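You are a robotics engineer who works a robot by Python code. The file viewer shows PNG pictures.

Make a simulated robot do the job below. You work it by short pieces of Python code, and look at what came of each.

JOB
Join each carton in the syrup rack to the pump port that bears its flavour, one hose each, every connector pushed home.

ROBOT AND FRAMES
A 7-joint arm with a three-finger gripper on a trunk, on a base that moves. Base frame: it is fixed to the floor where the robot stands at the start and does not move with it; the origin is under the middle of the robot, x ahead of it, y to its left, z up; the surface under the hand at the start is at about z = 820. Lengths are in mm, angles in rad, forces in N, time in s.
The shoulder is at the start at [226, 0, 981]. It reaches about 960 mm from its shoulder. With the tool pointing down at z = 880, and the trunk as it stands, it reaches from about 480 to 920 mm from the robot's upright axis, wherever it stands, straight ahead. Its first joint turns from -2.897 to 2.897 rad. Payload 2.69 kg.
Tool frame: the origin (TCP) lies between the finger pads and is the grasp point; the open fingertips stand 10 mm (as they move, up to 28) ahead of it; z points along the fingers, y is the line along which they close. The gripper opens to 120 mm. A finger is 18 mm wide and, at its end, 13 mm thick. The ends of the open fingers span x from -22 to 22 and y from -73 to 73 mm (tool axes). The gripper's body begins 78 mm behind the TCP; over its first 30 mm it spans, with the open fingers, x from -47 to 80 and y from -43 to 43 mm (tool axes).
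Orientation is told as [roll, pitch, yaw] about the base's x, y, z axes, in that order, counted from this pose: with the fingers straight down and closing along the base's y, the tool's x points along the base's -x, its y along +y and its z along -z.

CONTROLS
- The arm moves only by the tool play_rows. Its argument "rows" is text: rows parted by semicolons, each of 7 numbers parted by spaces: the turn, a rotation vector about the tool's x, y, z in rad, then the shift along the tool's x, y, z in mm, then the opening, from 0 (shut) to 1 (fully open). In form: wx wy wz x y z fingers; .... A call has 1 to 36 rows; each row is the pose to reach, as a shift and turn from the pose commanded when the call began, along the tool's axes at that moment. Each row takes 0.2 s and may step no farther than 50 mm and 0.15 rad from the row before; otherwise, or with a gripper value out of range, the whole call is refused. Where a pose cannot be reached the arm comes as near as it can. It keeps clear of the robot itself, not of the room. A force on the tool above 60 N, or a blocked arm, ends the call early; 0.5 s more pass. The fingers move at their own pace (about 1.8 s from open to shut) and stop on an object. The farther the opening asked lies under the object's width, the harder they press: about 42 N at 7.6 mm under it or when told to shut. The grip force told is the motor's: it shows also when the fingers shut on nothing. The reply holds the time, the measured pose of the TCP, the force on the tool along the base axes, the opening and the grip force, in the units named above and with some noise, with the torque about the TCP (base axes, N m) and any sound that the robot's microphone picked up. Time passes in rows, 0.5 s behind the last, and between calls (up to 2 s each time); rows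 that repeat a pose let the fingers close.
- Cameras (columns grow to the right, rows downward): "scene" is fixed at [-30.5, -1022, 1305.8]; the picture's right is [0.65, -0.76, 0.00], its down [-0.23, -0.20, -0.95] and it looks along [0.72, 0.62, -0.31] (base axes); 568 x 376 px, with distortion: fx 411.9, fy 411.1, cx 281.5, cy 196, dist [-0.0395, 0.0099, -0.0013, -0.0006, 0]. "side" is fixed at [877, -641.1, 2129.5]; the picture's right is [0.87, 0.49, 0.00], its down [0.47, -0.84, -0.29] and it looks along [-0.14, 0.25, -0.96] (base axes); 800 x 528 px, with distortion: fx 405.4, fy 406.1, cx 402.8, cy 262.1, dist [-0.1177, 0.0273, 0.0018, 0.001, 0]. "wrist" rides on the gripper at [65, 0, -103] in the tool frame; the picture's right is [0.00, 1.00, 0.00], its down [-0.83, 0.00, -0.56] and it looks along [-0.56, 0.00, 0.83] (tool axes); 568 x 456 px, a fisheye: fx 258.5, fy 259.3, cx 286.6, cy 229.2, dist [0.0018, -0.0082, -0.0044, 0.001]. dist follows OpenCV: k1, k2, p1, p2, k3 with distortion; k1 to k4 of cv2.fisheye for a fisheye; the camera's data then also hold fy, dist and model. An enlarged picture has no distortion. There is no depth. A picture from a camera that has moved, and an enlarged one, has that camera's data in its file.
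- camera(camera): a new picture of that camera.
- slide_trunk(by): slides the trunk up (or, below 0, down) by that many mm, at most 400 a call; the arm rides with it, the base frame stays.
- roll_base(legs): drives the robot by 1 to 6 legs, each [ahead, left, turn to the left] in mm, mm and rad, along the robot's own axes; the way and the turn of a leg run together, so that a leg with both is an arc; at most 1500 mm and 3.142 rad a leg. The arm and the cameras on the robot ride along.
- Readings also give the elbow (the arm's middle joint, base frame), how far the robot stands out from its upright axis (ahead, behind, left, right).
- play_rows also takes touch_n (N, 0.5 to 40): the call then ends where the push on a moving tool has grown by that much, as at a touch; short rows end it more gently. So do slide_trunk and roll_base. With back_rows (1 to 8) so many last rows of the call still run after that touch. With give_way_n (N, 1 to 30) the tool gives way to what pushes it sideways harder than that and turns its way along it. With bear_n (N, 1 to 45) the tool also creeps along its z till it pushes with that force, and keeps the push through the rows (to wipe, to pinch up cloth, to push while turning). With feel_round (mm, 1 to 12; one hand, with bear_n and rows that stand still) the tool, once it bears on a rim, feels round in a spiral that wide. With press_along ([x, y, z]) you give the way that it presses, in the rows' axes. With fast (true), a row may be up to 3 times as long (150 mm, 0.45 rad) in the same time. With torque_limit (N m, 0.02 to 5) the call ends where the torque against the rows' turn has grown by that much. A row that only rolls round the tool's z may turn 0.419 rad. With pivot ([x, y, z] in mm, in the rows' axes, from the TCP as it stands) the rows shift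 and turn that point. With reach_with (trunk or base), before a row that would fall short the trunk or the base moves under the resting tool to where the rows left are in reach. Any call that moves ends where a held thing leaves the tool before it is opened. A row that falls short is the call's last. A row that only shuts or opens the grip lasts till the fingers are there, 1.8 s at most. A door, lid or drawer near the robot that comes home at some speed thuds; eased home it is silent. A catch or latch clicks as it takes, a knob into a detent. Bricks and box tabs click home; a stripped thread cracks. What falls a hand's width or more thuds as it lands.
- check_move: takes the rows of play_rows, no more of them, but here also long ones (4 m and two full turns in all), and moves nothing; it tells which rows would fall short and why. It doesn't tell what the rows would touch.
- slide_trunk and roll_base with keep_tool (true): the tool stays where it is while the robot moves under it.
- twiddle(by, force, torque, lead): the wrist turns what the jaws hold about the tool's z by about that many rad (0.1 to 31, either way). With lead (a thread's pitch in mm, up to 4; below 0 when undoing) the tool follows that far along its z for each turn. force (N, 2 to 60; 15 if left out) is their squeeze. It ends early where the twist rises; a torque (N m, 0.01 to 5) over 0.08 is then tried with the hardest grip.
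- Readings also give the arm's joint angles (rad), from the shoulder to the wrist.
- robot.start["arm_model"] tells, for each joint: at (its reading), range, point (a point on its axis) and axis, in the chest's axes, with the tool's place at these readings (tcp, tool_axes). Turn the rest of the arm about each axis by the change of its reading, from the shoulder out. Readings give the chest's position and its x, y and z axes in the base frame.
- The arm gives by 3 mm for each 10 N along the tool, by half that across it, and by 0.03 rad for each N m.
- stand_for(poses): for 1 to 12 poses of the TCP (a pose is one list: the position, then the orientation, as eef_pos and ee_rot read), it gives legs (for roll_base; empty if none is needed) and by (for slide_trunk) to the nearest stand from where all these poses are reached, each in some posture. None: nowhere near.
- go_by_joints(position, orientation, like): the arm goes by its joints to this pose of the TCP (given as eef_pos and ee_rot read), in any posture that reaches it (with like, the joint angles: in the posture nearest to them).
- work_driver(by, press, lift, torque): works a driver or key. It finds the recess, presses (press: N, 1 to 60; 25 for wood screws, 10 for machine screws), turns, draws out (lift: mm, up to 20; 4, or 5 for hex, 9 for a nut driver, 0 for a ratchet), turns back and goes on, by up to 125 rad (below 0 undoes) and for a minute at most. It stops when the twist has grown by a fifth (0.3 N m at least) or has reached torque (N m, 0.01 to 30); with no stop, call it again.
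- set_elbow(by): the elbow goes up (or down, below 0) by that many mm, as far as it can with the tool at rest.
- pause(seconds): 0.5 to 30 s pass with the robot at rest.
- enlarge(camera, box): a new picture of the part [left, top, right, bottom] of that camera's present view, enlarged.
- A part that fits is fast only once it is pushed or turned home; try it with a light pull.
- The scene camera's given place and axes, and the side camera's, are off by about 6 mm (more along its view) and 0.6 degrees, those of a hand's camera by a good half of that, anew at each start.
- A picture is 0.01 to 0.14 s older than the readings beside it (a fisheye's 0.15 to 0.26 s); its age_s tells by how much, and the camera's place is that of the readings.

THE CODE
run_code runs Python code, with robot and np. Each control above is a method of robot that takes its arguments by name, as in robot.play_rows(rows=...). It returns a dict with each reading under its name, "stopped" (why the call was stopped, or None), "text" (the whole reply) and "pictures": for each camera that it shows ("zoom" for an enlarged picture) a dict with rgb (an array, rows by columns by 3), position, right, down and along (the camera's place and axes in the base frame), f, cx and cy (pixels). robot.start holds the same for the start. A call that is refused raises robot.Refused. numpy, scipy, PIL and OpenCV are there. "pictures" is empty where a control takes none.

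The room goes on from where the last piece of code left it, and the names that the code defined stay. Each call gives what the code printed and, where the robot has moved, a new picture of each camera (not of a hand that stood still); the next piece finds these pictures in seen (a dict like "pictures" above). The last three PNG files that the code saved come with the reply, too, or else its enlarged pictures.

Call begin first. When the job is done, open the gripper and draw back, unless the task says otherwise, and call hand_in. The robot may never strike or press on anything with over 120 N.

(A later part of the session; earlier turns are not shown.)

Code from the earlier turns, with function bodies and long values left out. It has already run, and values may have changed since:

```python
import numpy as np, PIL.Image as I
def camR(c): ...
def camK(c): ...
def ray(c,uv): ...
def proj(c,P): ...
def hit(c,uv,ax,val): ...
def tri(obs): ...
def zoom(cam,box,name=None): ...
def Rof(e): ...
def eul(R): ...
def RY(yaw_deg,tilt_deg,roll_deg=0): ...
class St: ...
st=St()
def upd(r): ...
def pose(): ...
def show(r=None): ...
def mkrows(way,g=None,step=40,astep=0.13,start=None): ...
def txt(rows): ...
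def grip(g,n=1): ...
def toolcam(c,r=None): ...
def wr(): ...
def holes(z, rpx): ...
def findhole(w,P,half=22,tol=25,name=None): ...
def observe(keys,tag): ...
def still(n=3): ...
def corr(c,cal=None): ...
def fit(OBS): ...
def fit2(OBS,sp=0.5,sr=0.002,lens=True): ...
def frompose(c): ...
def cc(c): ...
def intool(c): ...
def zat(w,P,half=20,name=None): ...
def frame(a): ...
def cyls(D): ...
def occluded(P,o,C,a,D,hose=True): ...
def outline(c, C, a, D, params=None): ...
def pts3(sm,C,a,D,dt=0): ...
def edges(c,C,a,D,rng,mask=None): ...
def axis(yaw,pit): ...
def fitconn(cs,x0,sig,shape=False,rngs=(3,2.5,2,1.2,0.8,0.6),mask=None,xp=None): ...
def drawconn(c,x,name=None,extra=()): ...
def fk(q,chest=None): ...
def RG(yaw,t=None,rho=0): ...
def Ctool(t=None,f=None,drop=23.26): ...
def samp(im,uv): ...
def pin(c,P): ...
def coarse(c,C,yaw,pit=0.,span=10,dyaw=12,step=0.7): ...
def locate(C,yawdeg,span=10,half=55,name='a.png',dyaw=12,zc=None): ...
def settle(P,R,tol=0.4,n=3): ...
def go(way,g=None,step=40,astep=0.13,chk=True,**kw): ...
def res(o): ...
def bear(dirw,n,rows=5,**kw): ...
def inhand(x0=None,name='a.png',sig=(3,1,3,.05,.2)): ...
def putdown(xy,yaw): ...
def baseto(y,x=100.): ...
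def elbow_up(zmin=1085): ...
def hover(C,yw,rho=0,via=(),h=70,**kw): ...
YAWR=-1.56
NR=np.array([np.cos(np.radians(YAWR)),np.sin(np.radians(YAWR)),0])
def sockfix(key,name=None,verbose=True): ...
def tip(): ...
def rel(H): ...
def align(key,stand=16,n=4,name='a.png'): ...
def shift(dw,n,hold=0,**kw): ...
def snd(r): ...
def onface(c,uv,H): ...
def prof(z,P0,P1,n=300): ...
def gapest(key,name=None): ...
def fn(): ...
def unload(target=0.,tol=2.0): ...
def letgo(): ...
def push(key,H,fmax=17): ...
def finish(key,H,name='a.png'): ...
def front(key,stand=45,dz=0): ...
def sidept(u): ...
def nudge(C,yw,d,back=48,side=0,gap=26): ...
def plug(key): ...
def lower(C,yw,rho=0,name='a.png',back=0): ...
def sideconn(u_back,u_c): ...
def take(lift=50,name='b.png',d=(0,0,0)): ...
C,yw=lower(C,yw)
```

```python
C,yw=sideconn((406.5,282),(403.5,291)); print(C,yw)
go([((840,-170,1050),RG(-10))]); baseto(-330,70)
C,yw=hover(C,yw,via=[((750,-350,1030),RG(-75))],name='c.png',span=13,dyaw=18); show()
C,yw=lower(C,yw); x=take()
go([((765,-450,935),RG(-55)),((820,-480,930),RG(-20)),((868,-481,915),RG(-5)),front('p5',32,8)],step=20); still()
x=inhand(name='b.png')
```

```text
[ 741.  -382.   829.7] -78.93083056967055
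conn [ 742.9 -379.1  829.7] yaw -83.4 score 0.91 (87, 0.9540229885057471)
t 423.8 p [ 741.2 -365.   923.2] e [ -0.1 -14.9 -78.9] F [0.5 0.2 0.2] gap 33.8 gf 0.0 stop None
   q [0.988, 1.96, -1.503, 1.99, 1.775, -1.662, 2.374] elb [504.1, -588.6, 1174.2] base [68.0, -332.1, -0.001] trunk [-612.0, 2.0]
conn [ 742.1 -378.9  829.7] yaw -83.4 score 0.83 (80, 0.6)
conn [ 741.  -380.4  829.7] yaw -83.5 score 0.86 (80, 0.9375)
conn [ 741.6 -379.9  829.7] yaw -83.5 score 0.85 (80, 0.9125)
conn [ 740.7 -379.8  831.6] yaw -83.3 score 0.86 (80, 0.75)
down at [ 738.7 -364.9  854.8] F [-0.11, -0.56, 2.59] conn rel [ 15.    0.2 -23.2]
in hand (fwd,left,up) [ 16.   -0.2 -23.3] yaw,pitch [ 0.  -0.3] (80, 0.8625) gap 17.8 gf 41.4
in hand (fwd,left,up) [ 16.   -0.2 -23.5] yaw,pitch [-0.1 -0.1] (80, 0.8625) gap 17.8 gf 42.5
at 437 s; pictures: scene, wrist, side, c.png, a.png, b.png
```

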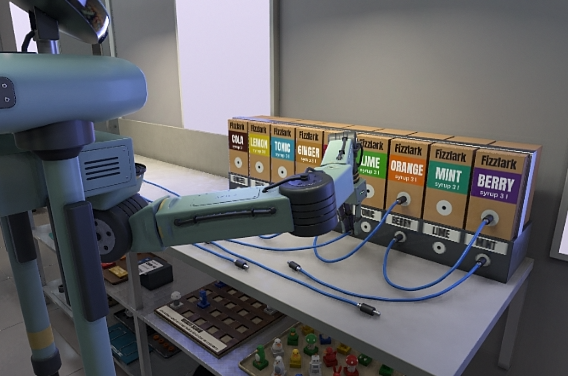

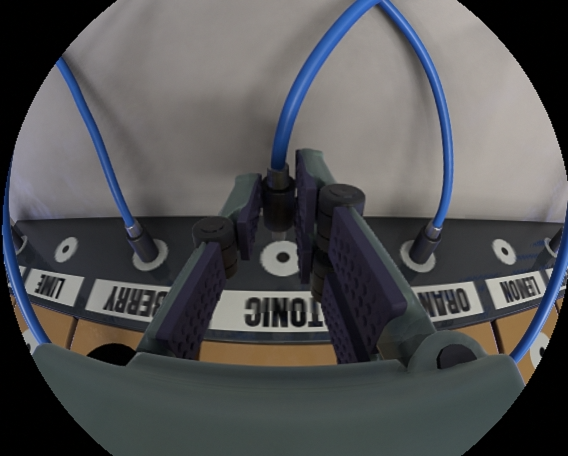

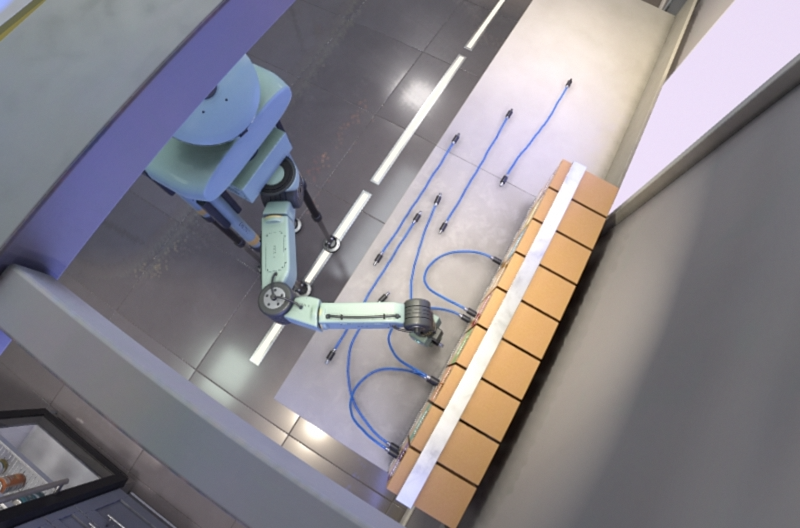

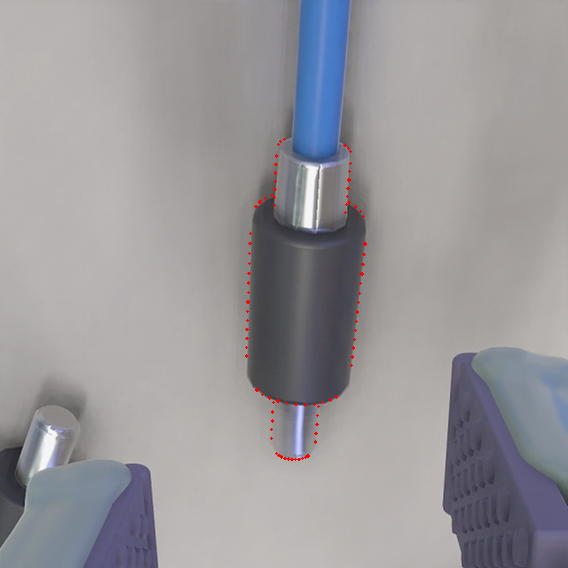

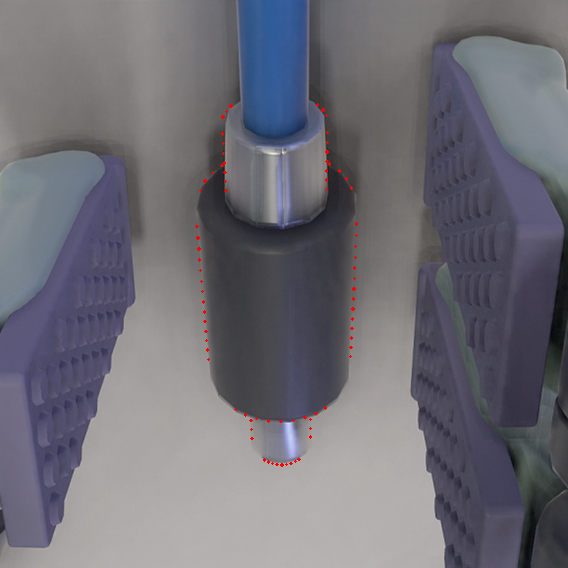

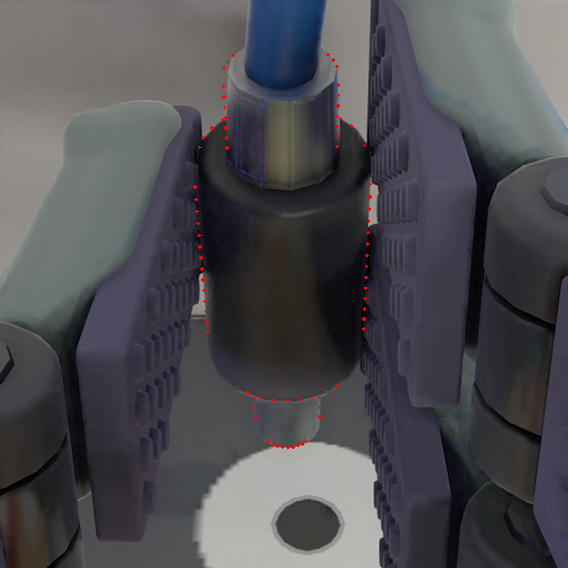

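```python
plug('p5')
```

```text
seen ['p5'] offset [-0.7  0.6 -1.7] res 0.0
 tip rel (in,left,up) [-32.9  -2.2   8.2] e [ -0.2 -15.   -1.8]
 seen ['p5'] offset [-0.1  0.4 -0.3] res 0.0
 tip rel (in,left,up) [-16.    0.6   0.2] e [ -0.3 -15.1  -1.7]
 first push [ 1.7 -0.3  1.2] [-0.88, -0.12, -0.31] []
 NOT IN THE HOLE
home False
t 442.9 p [ 928.9 -481.1  890.5] e [ -0.1 -15.   -1.5] F [-0.3  0.3 -0.6] gap 17.8 gf 42.3 stop None
   q [0.948, 1.681, -1.497, 1.391, 1.545, -1.431, 0.476] elb [531.8, -601.6, 1080.8] base [68.1, -332.1, -0.001] trunk [-616.0, -3.0]
at 443 s; pictures: scene, wrist, side, b.png, c.png
```

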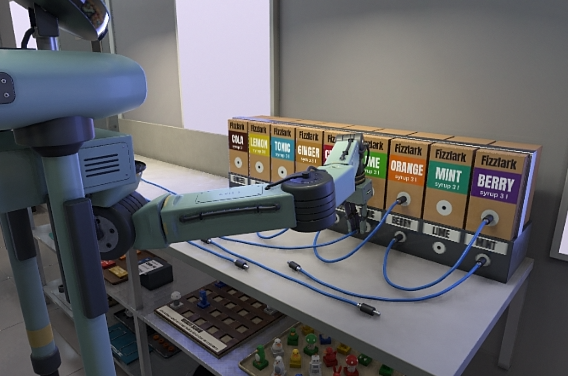

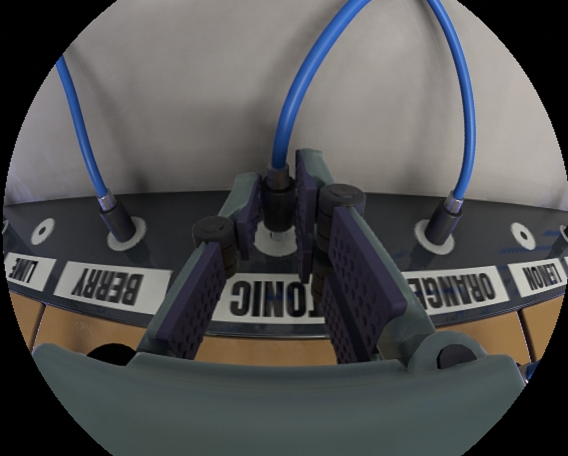

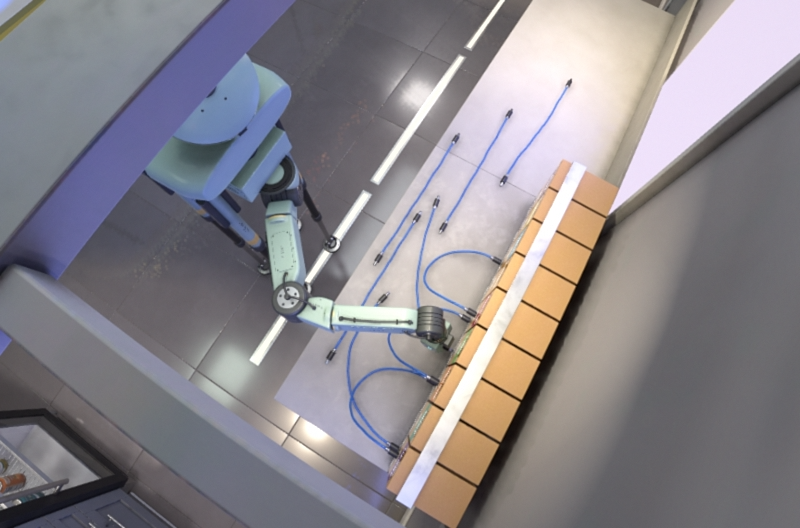

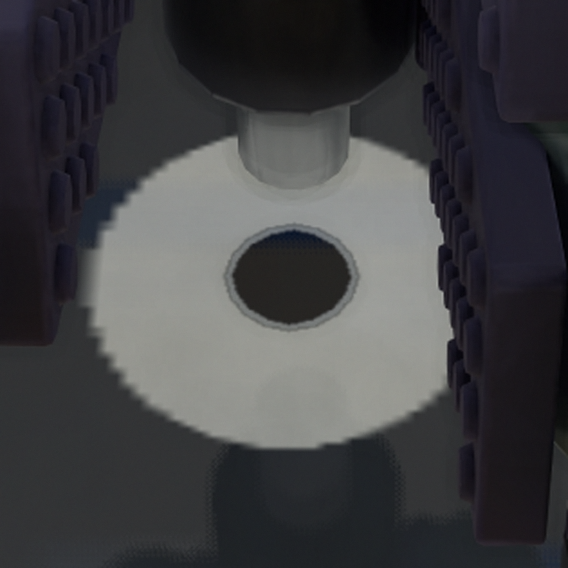

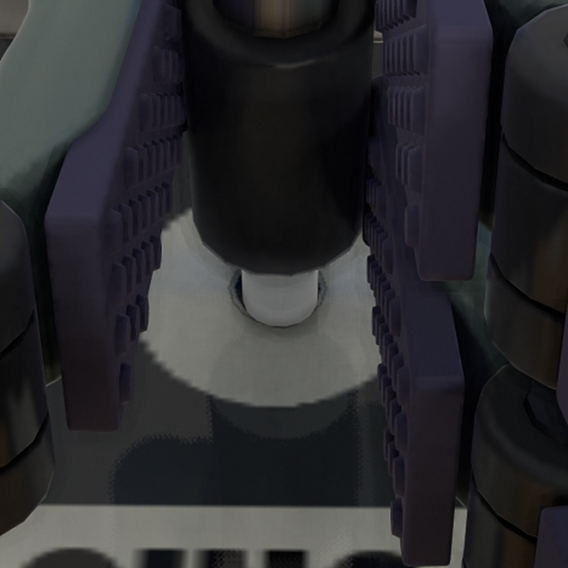

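```python
H=st.H
shift(-NR*1.5+np.array([0,0,-1.2]),2,hold=2); print(rel(H))
ok=push('p5',H,fmax=15); print(ok); z=zat(wr(),H,50,'c.png')
if ok: finish('p5',H)
```

```text
[ 0.4  0.4 -0. ]
 first push [ 8.2 -0.8 -0.7] [-3.35, -0.21, -0.51] []
   [10.9 -0.4 -1.3] [-10.35, 0.34, 0.0] [-0.02, 0.28, -0.04] [] (4.5, 8.5)
   [11.8  1.7 -0.4] [-12.92, -0.1, 0.22] [-0.01, 0.31, -0.02] [] (3.7, 8.6)
   [15.1  0.4 -1.4] [-9.86, -0.09, 0.75] [0.01, 0.21, 0.0] ['heard: snap'] (1.4, 8.5)
   [15.9 -0.2 -0.7] [-10.13, -0.29, -0.18] [-0.01, 0.21, -0.05] [] (-0.1, 8.5)
   [16.  -0.1 -0.8] [-14.86, -0.74, -0.13] [-0.01, 0.26, -0.02] [] (-0.3, 8.6)
   [16.  -0.1 -0.8] [-19.77, 0.07, -0.24] [0.02, 0.32, 0.01] [] (-0.3, 8.6)
True
 pull 3.3 gap (-0.1, 8.5) (-0.2, 8.5) [-0.11, 0.16, -0.14]
at 462 s; pictures: scene, wrist, side, c.png, a.png
```

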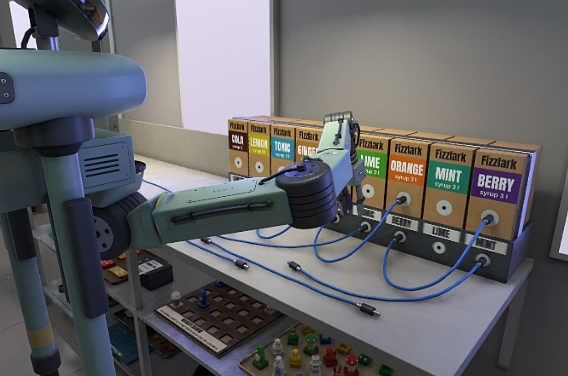

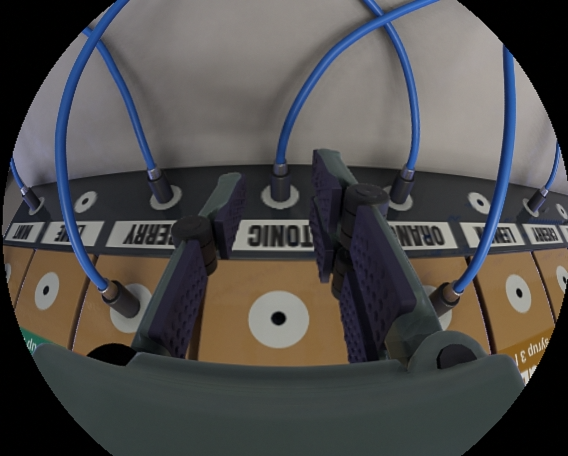

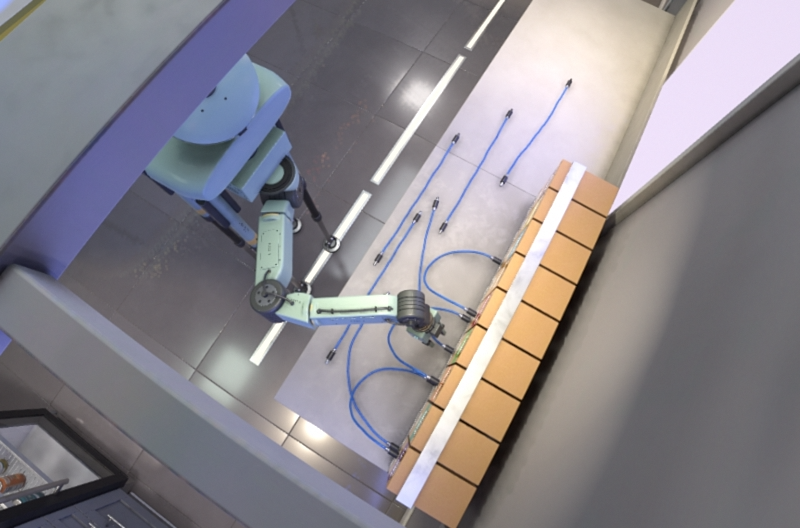

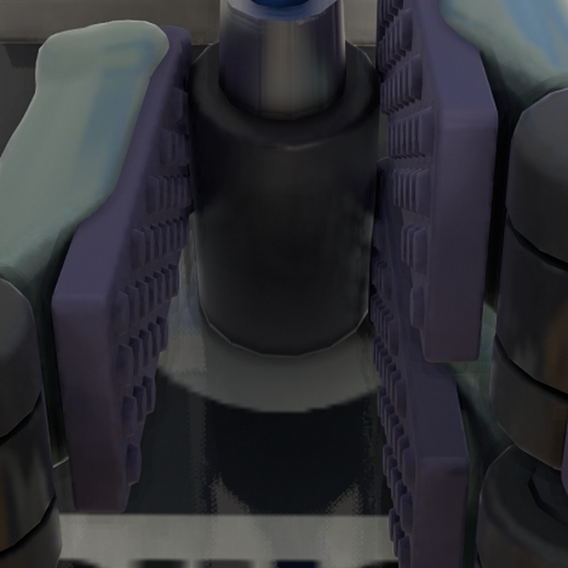

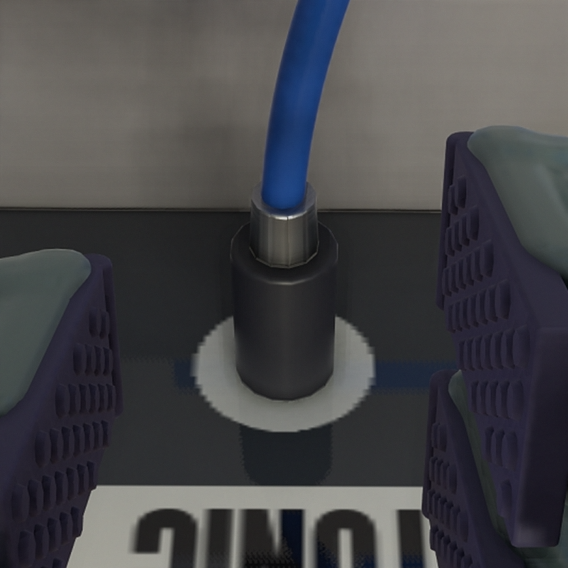

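```python
def rise(z=1060,x=850):
    p,Q=pose(); go([((min(p[0],880),p[1],max(z,p[2])),None),((x,p[1],max(z,p[2])),None)],step=30)
rise()
C,yw=sideconn((433,213),(435.5,203)); print(C,yw)
baseto(-230,70)
C,yw=hover(C,yw,via=[((760,-200,1040),RG(50)),((700,-80,1000),RG(95))],name='c.png',span=13,dyaw=18); show()
```

```text
[685.5 -51.2 829.7] 104.93389882733952
conn [690.6 -55.1 829.7] yaw 101.6 score 0.92 (88, 0.875)
t 470.2 p [689.8 -65.4 925.5] e [ -0.2 -14.7 105. ] F [ 0.1 -0.1  0. ] gap 33.8 gf 0.0 stop None
   q [0.799, 1.789, -1.391, 2.037, 1.986, -1.41, -0.574] elb [564.2, -456.3, 1121.7] base [68.7, -226.8, 0.0] trunk [-616.0, -2.0]
at 470 s; pictures: scene, wrist, side, c.png
```

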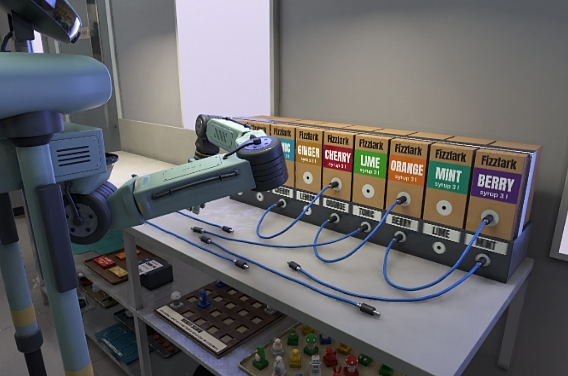

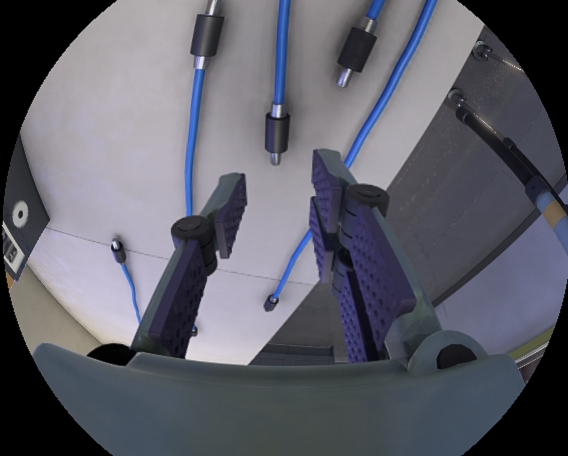

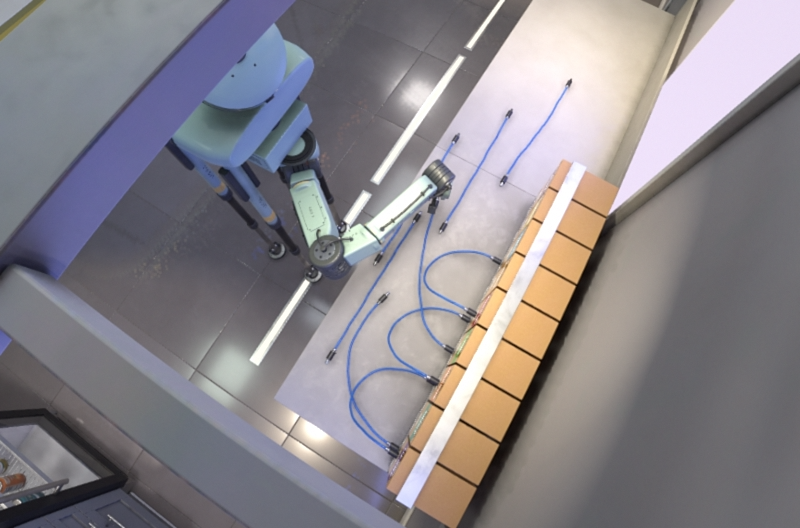

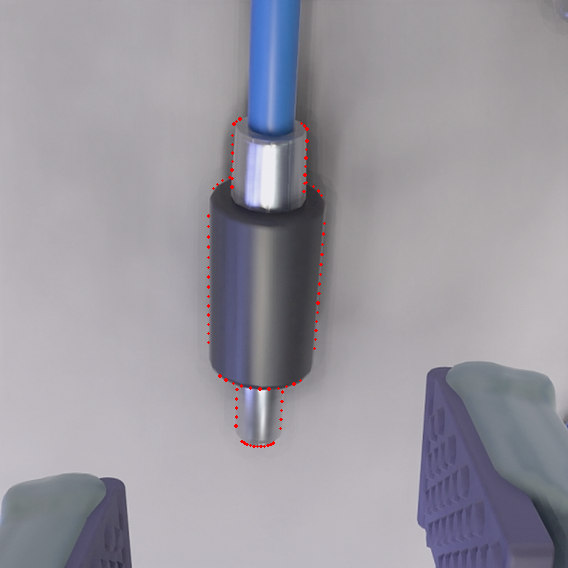

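```python
C,yw=lower(C,yw); x=take(d=(4,-18,0))
go([((725,-120,975),RG(85)),((790,-140,1025),RG(55)),((860,-150,1020),RG(20)),front('c2',36,8)],step=22); still(); print(st.r['mean force'])
x=inhand(name='b.png')
```

```text
conn [690.2 -56.2 829.7] yaw 101.6 score 0.80 (80, 0.6875)
conn [689.7 -55.7 829.4] yaw 101.7 score 0.82 (80, 0.825)
down at [693.5 -71.  852.6] F [0.21, -0.25, 1.98] conn rel [ 15.8   0.6 -23.2]
in hand (fwd,left,up) [ 16.2  -0.2 -23.1] yaw,pitch [-0.1 -0.6] (80, 0.9) gap 17.9 gf 42.1
[-0.07, 0.05, -0.46]
in hand (fwd,left,up) [ 16.4  -0.  -23.4] yaw,pitch [ 0.6 -0.5] (79, 0.8987341772151899) gap 17.9 gf 41.9
at 483 s; pictures: scene, wrist, side, a.png, b.png
```

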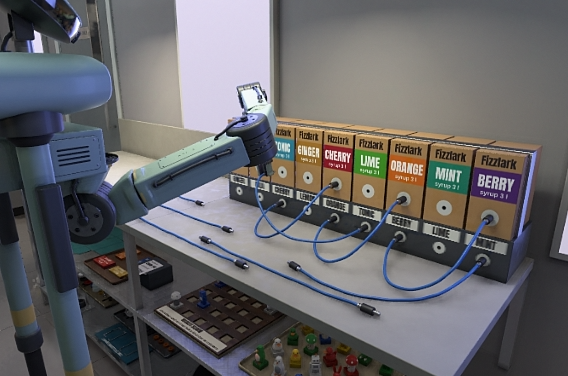

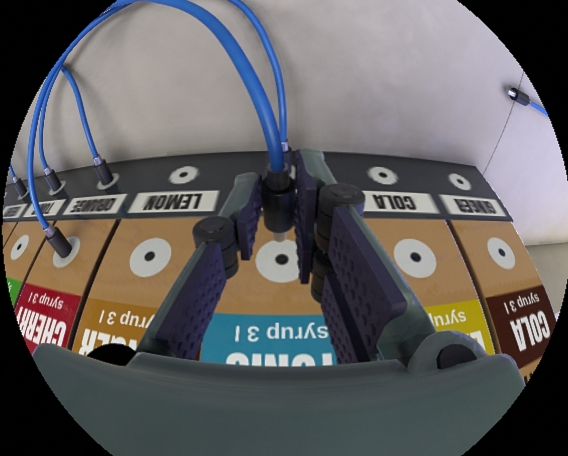

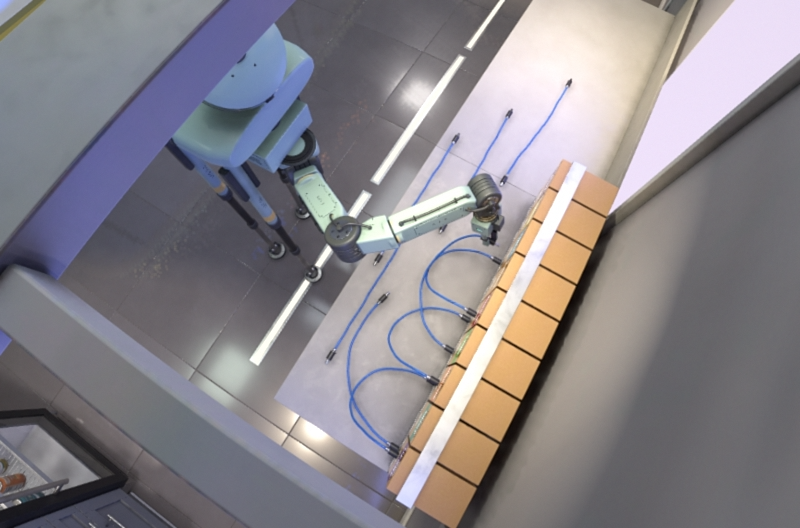

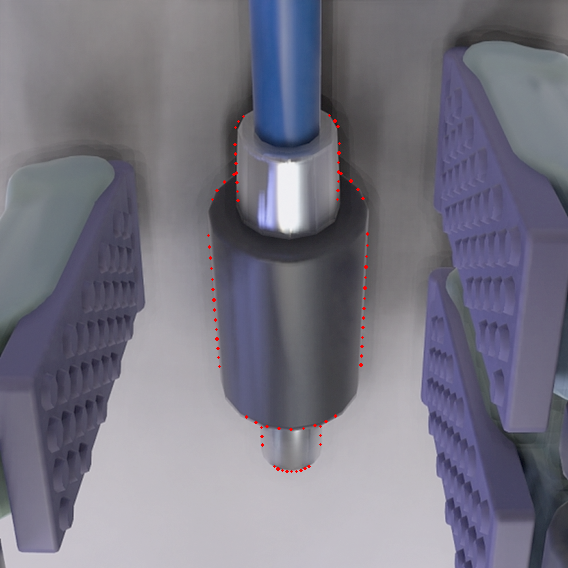

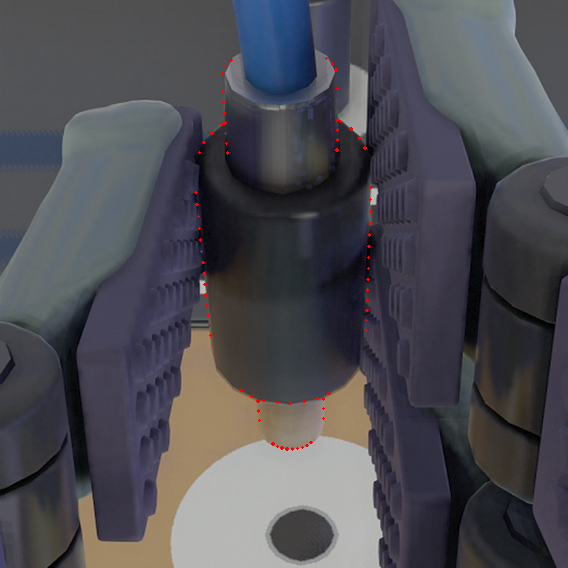

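```python
_sockfix=sockfix
def sockfix(key,name=None,verbose=True):
    H=_sockfix(key,name,verbose); return None if H is None else H-[0,0,0.4]
plug('c2')
```

```text
seen ['p0', 'p1', 'c1', 'c2', 'p3', 'c3'] offset [-0.2  1.  -0.9] res 2.3
 tip rel (in,left,up) [-36.  -1.   9.] e [  0.1 -15.1  -1.6]
 seen ['p0', 'p1', 'c1', 'c2', 'p3', 'c3'] offset [ 0.9  0.2 -0.3] res 1.9
 tip rel (in,left,up) [-17.1   0.6  -0.1] e [  0.1 -15.1  -1.7]
 seen ['p0', 'p1', 'c1', 'c2', 'p3', 'c3'] offset [ 0.8  0.8 -1.9] res 2.1
 tip rel (in,left,up) [-15.8  -0.4  -0.1] e [  0.1 -15.1  -1.7]
 first push [7.6 0.2 1.5] [-3.26, 0.2, -0.76] []
   [ 9.4 -0.3  1.4] [-10.24, -0.29, -0.75] [0.02, 0.29, -0.04] [] (4.9, 8.6)
   [10.7 -0.   1.4] [-11.73, 0.16, -0.61] [0.01, 0.26, 0.02] [] (3.9, 8.7)
   [14.4 -0.   0.8] [-9.96, 0.32, -0.95] [0.04, 0.26, 0.01] ['heard: snap'] (1.2, 8.7)
   [14.4 -0.3  0.3] [-10.92, 0.18, -0.83] [0.01, 0.27, 0.01] [] (0.3, 8.7)
   [14.5 -0.2  0.3] [-16.69, -0.33, -1.58] [0.0, 0.36, -0.09] [] (0.1, 8.8)
home True
 pull 2.3 gap (0.3, 8.6) (0.3, 8.7) [-0.08, 0.96, -0.3]
t 502.7 p [ 899.9 -150.1 1064.7] e [ -0.1 -19.8  -1.8] F [ 0.5 -1.  -0.2] gap 33.4 gf 0.1 stop None
   q [0.635, 1.943, -1.325, 1.452, 1.646, -1.632, 0.897] elb [580.5, -397.7, 1178.1] base [68.7, -226.8, 0.0] trunk [-616.0, -2.0]
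at 503 s; pictures: scene, wrist, side, b.png, c.png, a.png
```

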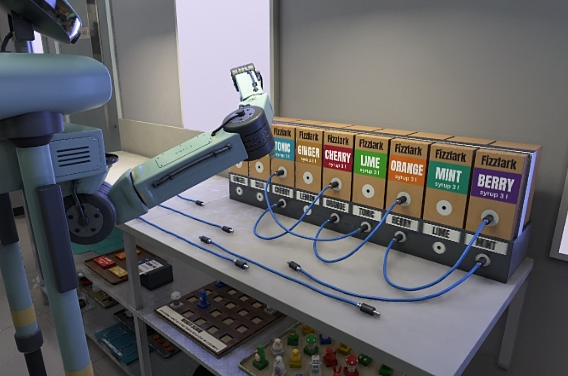

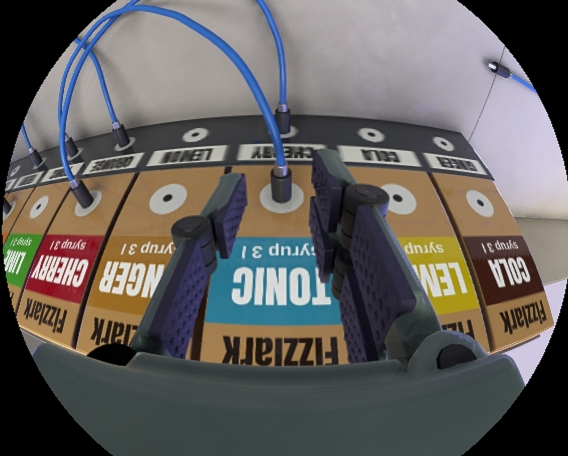

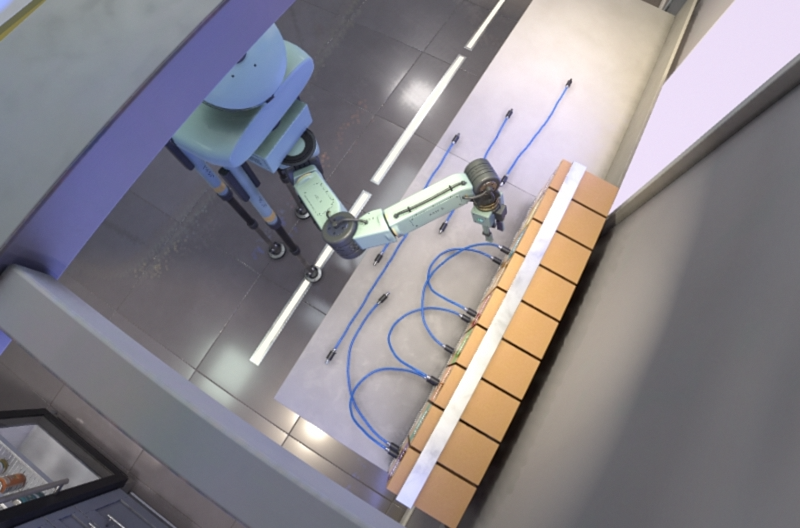

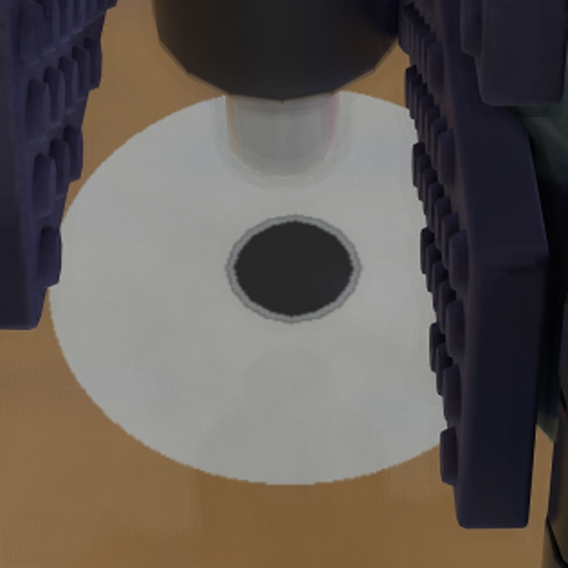

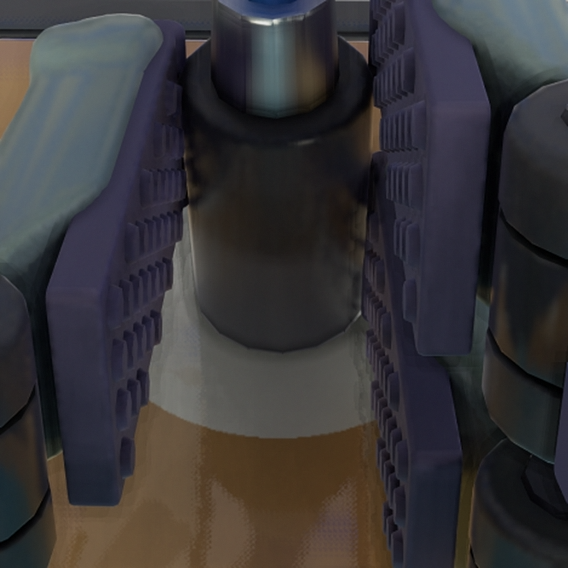

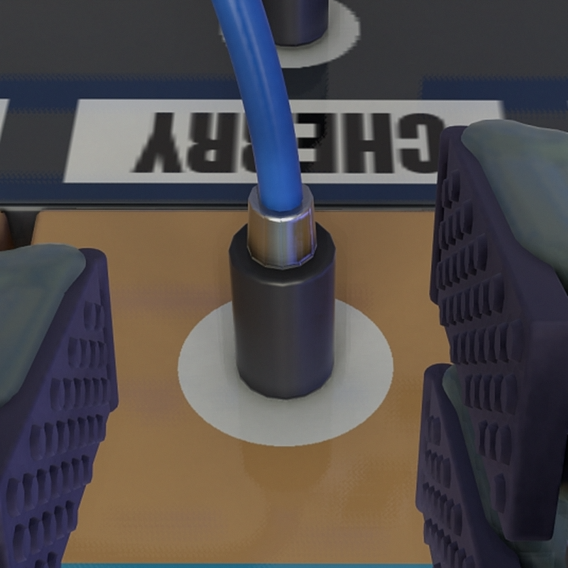

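```python
rise(1070,800)
C,yw=sideconn((336,346),(330.5,355.5)); print(C,yw)
baseto(-560,50)
C,yw=hover(C,yw,via=[((700,-620,1050),RG(-60))],name='c.png',span=13,dyaw=18); show()
```

```text
[ 641.2 -676.9  829.7] -89.4838212616363
conn [ 641.4 -677.   829.7] yaw -91.9 score 0.93 (88, 0.8636363636363636)
t 511.3 p [ 638.5 -657.4  926.6] e [  0.  -15.1 -89.6] F [-0.3 -0.2  1. ] gap 33.4 gf 0.0 stop None
   q [1.292, 1.981, -1.415, 2.225, 1.831, -1.651, 2.503] elb [401.3, -867.5, 1187.9] base [49.2, -558.6, -0.004] trunk [-616.0, -3.0]
at 511 s; pictures: scene, wrist, side, c.png
```

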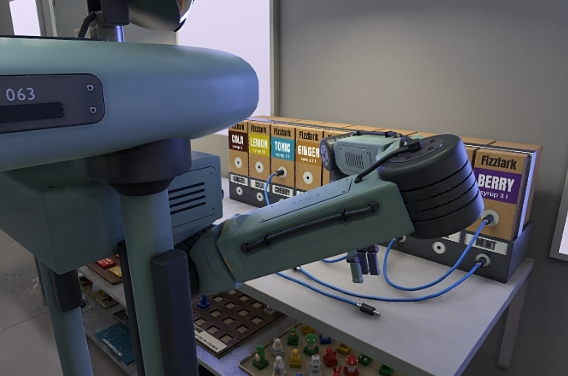

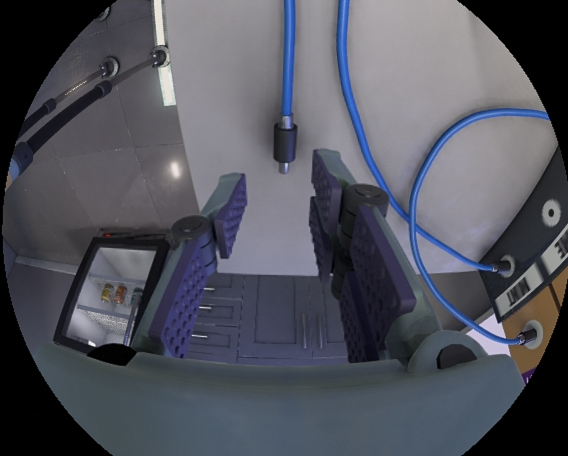

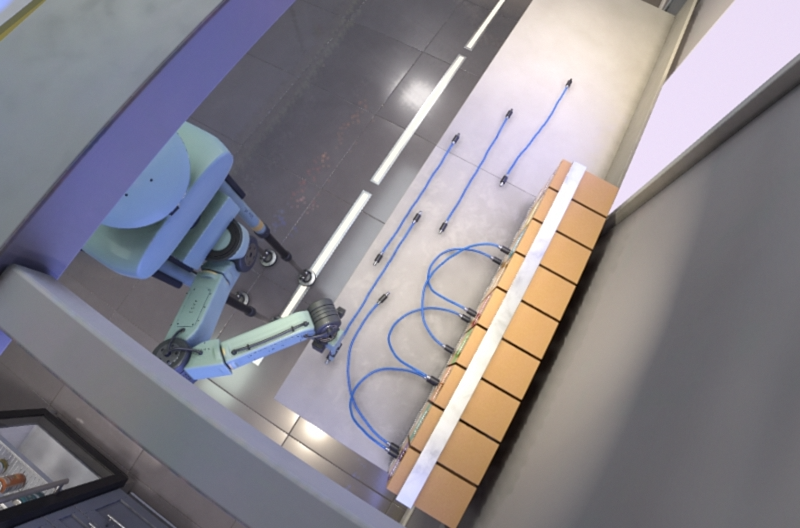

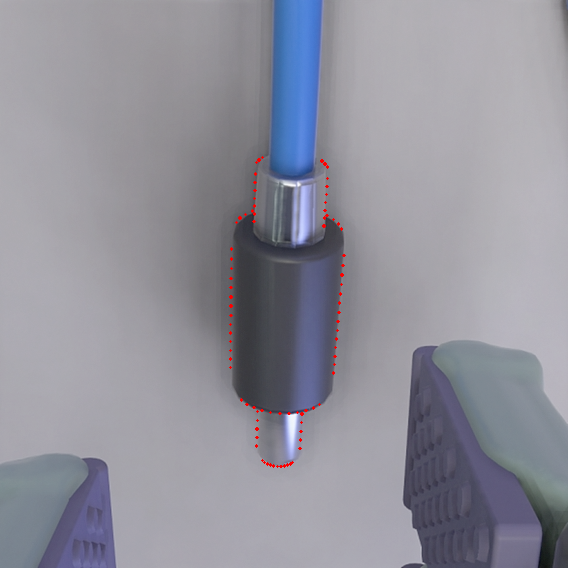

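```python
C,yw=lower(C,yw); x=take()
go([((670,-730,975),RG(-75)),((760,-730,985),RG(-35)),((845,-703,960),RG(-8)),((868,-701,920),RG(YAWR)),front('p7',30,8)],step=25); still()
x=inhand(name='b.png')
```

```text
conn [ 642.7 -678.7  829.7] yaw -91.7 score 0.72 (79, 0.8734177215189873)
conn [ 642.7 -677.9  829.4] yaw -91.7 score 0.70 (79, 0.7721518987341772)
down at [ 643.3 -663.2  852.6] F [-0.13, -0.48, 2.84] conn rel [ 14.7  -0.2 -23.2]
in hand (fwd,left,up) [ 15.5  -0.2 -23.6] yaw,pitch [-0.1 -0.3] (80, 0.9125) gap 17.8 gf 42.4
in hand (fwd,left,up) [ 15.4  -0.2 -23.6] yaw,pitch [-0.2 -0.3] (80, 0.8875) gap 17.8 gf 42.1
at 526 s; pictures: scene, wrist, side, a.png, b.png
```

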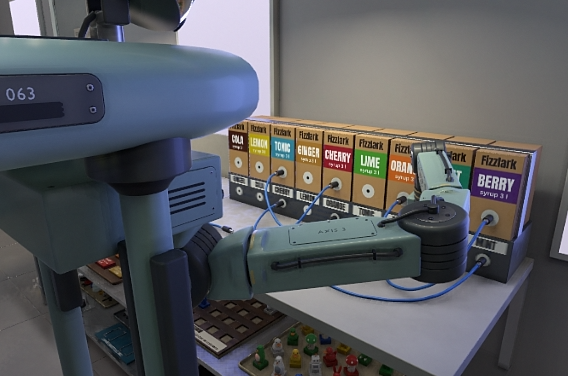

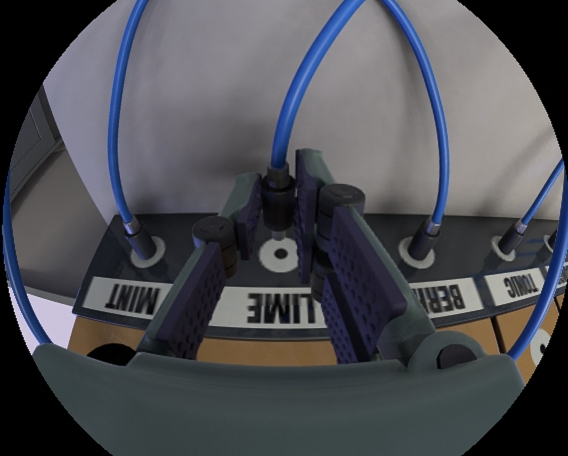

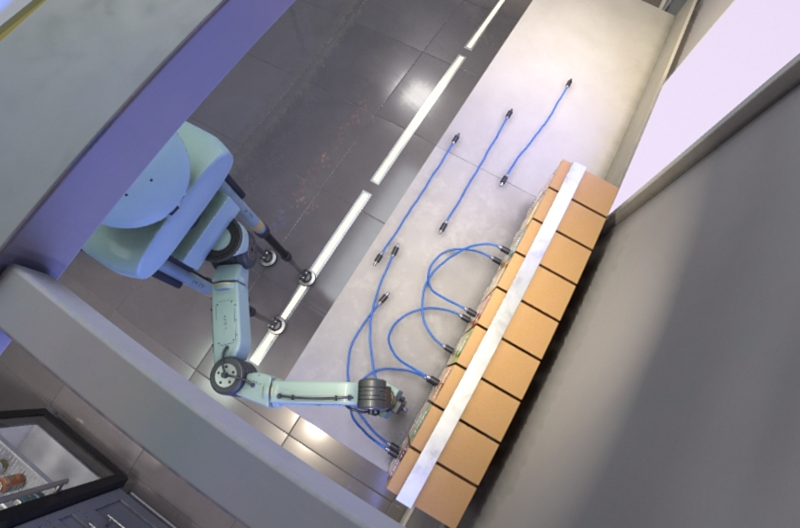

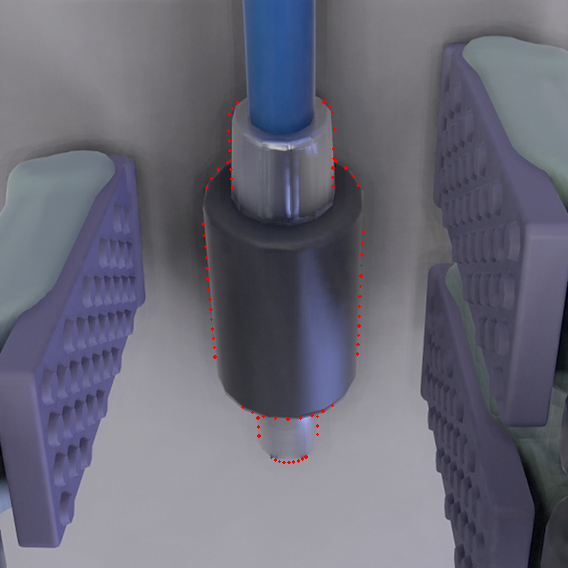

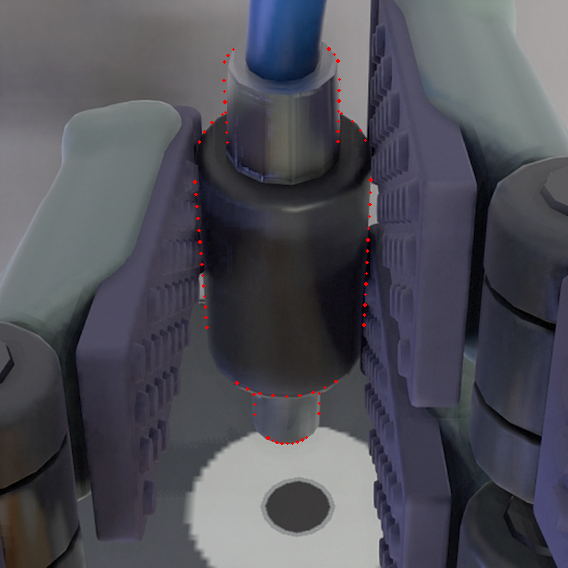

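```python
st.off=np.array([0.6,0.3,-0.3]); plug('p7')
```

```text
seen ['p7'] offset [0.7 0.3 0. ] res 0.0
 tip rel (in,left,up) [-31.5  -0.8  10.3] e [  0.  -15.   -1.8]
 seen ['p7'] offset [0.9 0.5 0.5] res 0.0
 tip rel (in,left,up) [-16.3   0.3  -0.8] e [ -0.1 -15.1  -1.3]
 seen ['p7'] offset [0.8 1.  0.1] res 0.0
 tip rel (in,left,up) [-15.8  -1.    0.7] e [  0.1 -15.1  -1.8]
 seen ['p7'] offset [0.8 0.1 0.3] res 0.0
 tip rel (in,left,up) [-16.1   0.4   0.4] e [  0.2 -15.1  -1.3]
 first push [7.4 0.9 0.2] [-3.3, -0.9, -0.05] []
   [10.2  1.9  0.5] [-8.55, -1.16, -0.34] [0.0, 0.23, -0.06] [] (5.1, 8.5)
   [10.3  0.9 -0.9] [-11.84, -2.1, 0.36] [-0.04, 0.29, -0.11] [] (4.2, 8.6)
   [13.9  0.1 -0.3] [-10.3, -1.41, 1.4] [-0.01, 0.18, -0.05] [] (2.3, 8.6)
   [15.   0.7 -0.5] [-10.28, 0.28, -0.22] [-0.05, 0.25, 0.0] ['heard: snap'] (0.4, 8.6)
   [15.1  0.7 -0.7] [-13.03, -0.84, -0.31] [0.0, 0.3, -0.02] [] (0.3, 8.6)
   [15.2  0.7 -0.7] [-19.63, -0.06, 0.12] [-0.05, 0.37, 0.03] [] (0.2, 8.6)
home True
 pull 3.6 gap (0.4, 8.5) (0.4, 8.5) [0.24, -2.7, 0.01]
t 549.6 p [ 887.4 -698.5  954.4] e [ -0.1 -20.1  -1.5] F [ 0.1  0.6 -0.4] gap 33.6 gf 0.1 stop None
   q [1.035, 1.742, -1.391, 1.546, 1.553, -1.457, 0.562] elb [485.2, -848.5, 1104.5] base [49.2, -558.6, -0.004] trunk [-616.0, -3.0]
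at 550 s; pictures: scene, wrist, side, b.png, c.png, a.png
```

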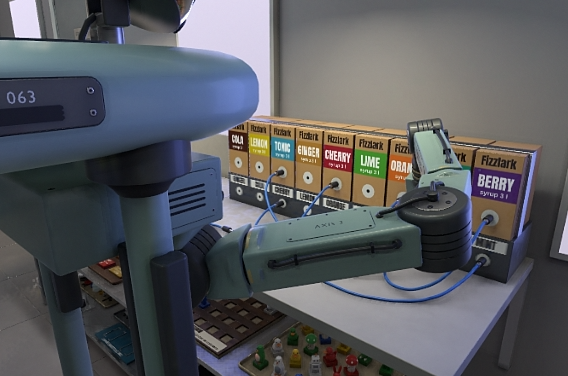

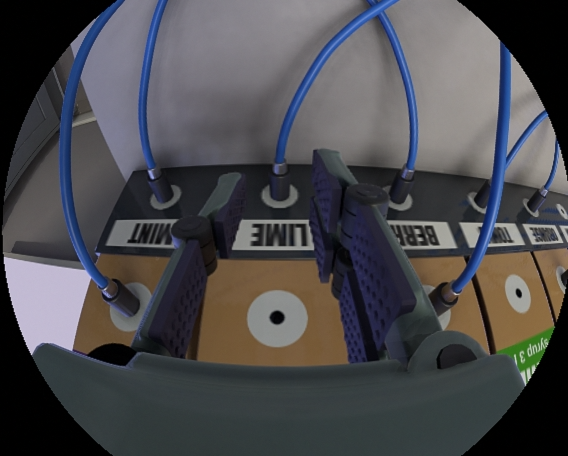

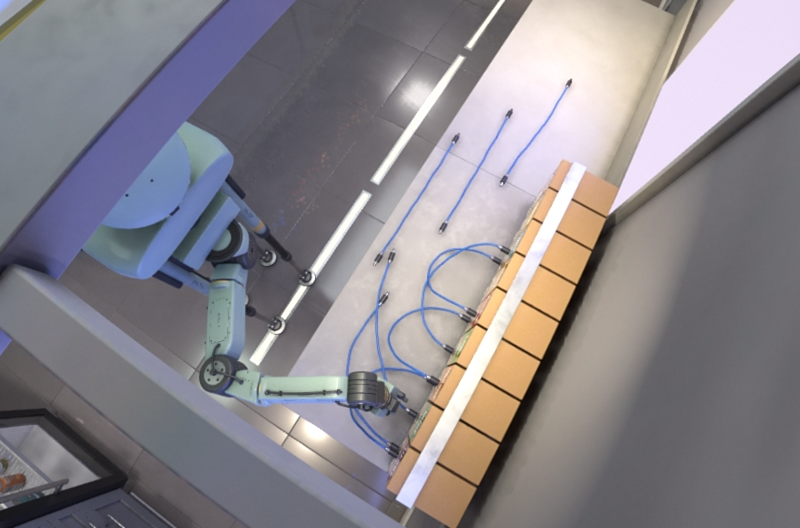

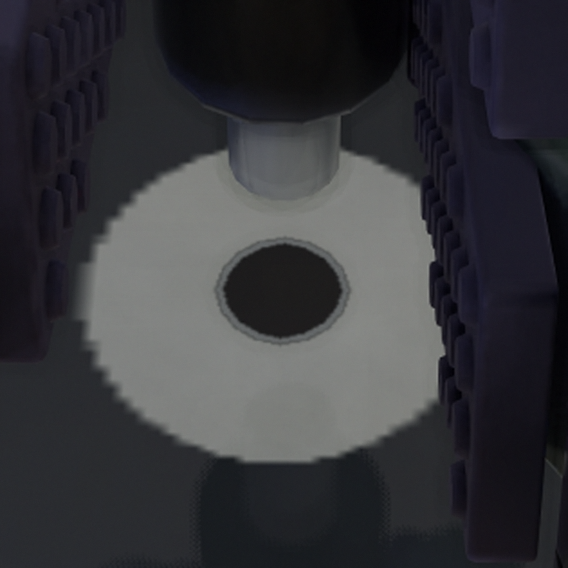

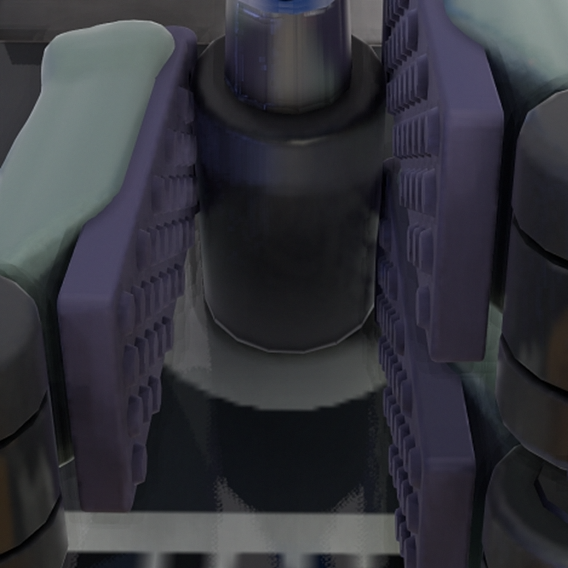

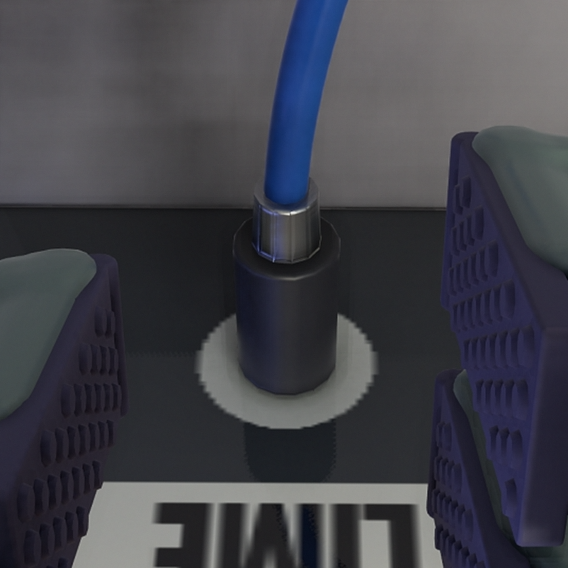

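```python
rise(1070,820)
C,yw=sideconn((388.5,267),(391.5,257)); print(C,yw)
baseto(-480,40)
C,yw=hover(C,yw,via=[((720,-450,1050),RG(50)),((660,-320,1000),RG(95))],name='c.png',span=13,dyaw=18); show()
```

```text
[ 648.9 -299.7  829.7] 103.61219046267081
conn [ 649.2 -298.1  829.7] yaw 99.8 score 0.91 (86, 0.8023255813953488)
t 557.9 p [ 651.9 -314.7  924.3] e [  0.2 -15.2 103.7] F [ 0.  -0.2 -0.5] gap 33.6 gf 0.1 stop None
   q [0.808, 1.77, -1.375, 2.066, 1.974, -1.415, -0.522] elb [535.3, -709.9, 1117.8] base [40.0, -484.8, 0.004] trunk [-616.0, -3.0]
at 558 s; pictures: scene, wrist, side, c.png
```

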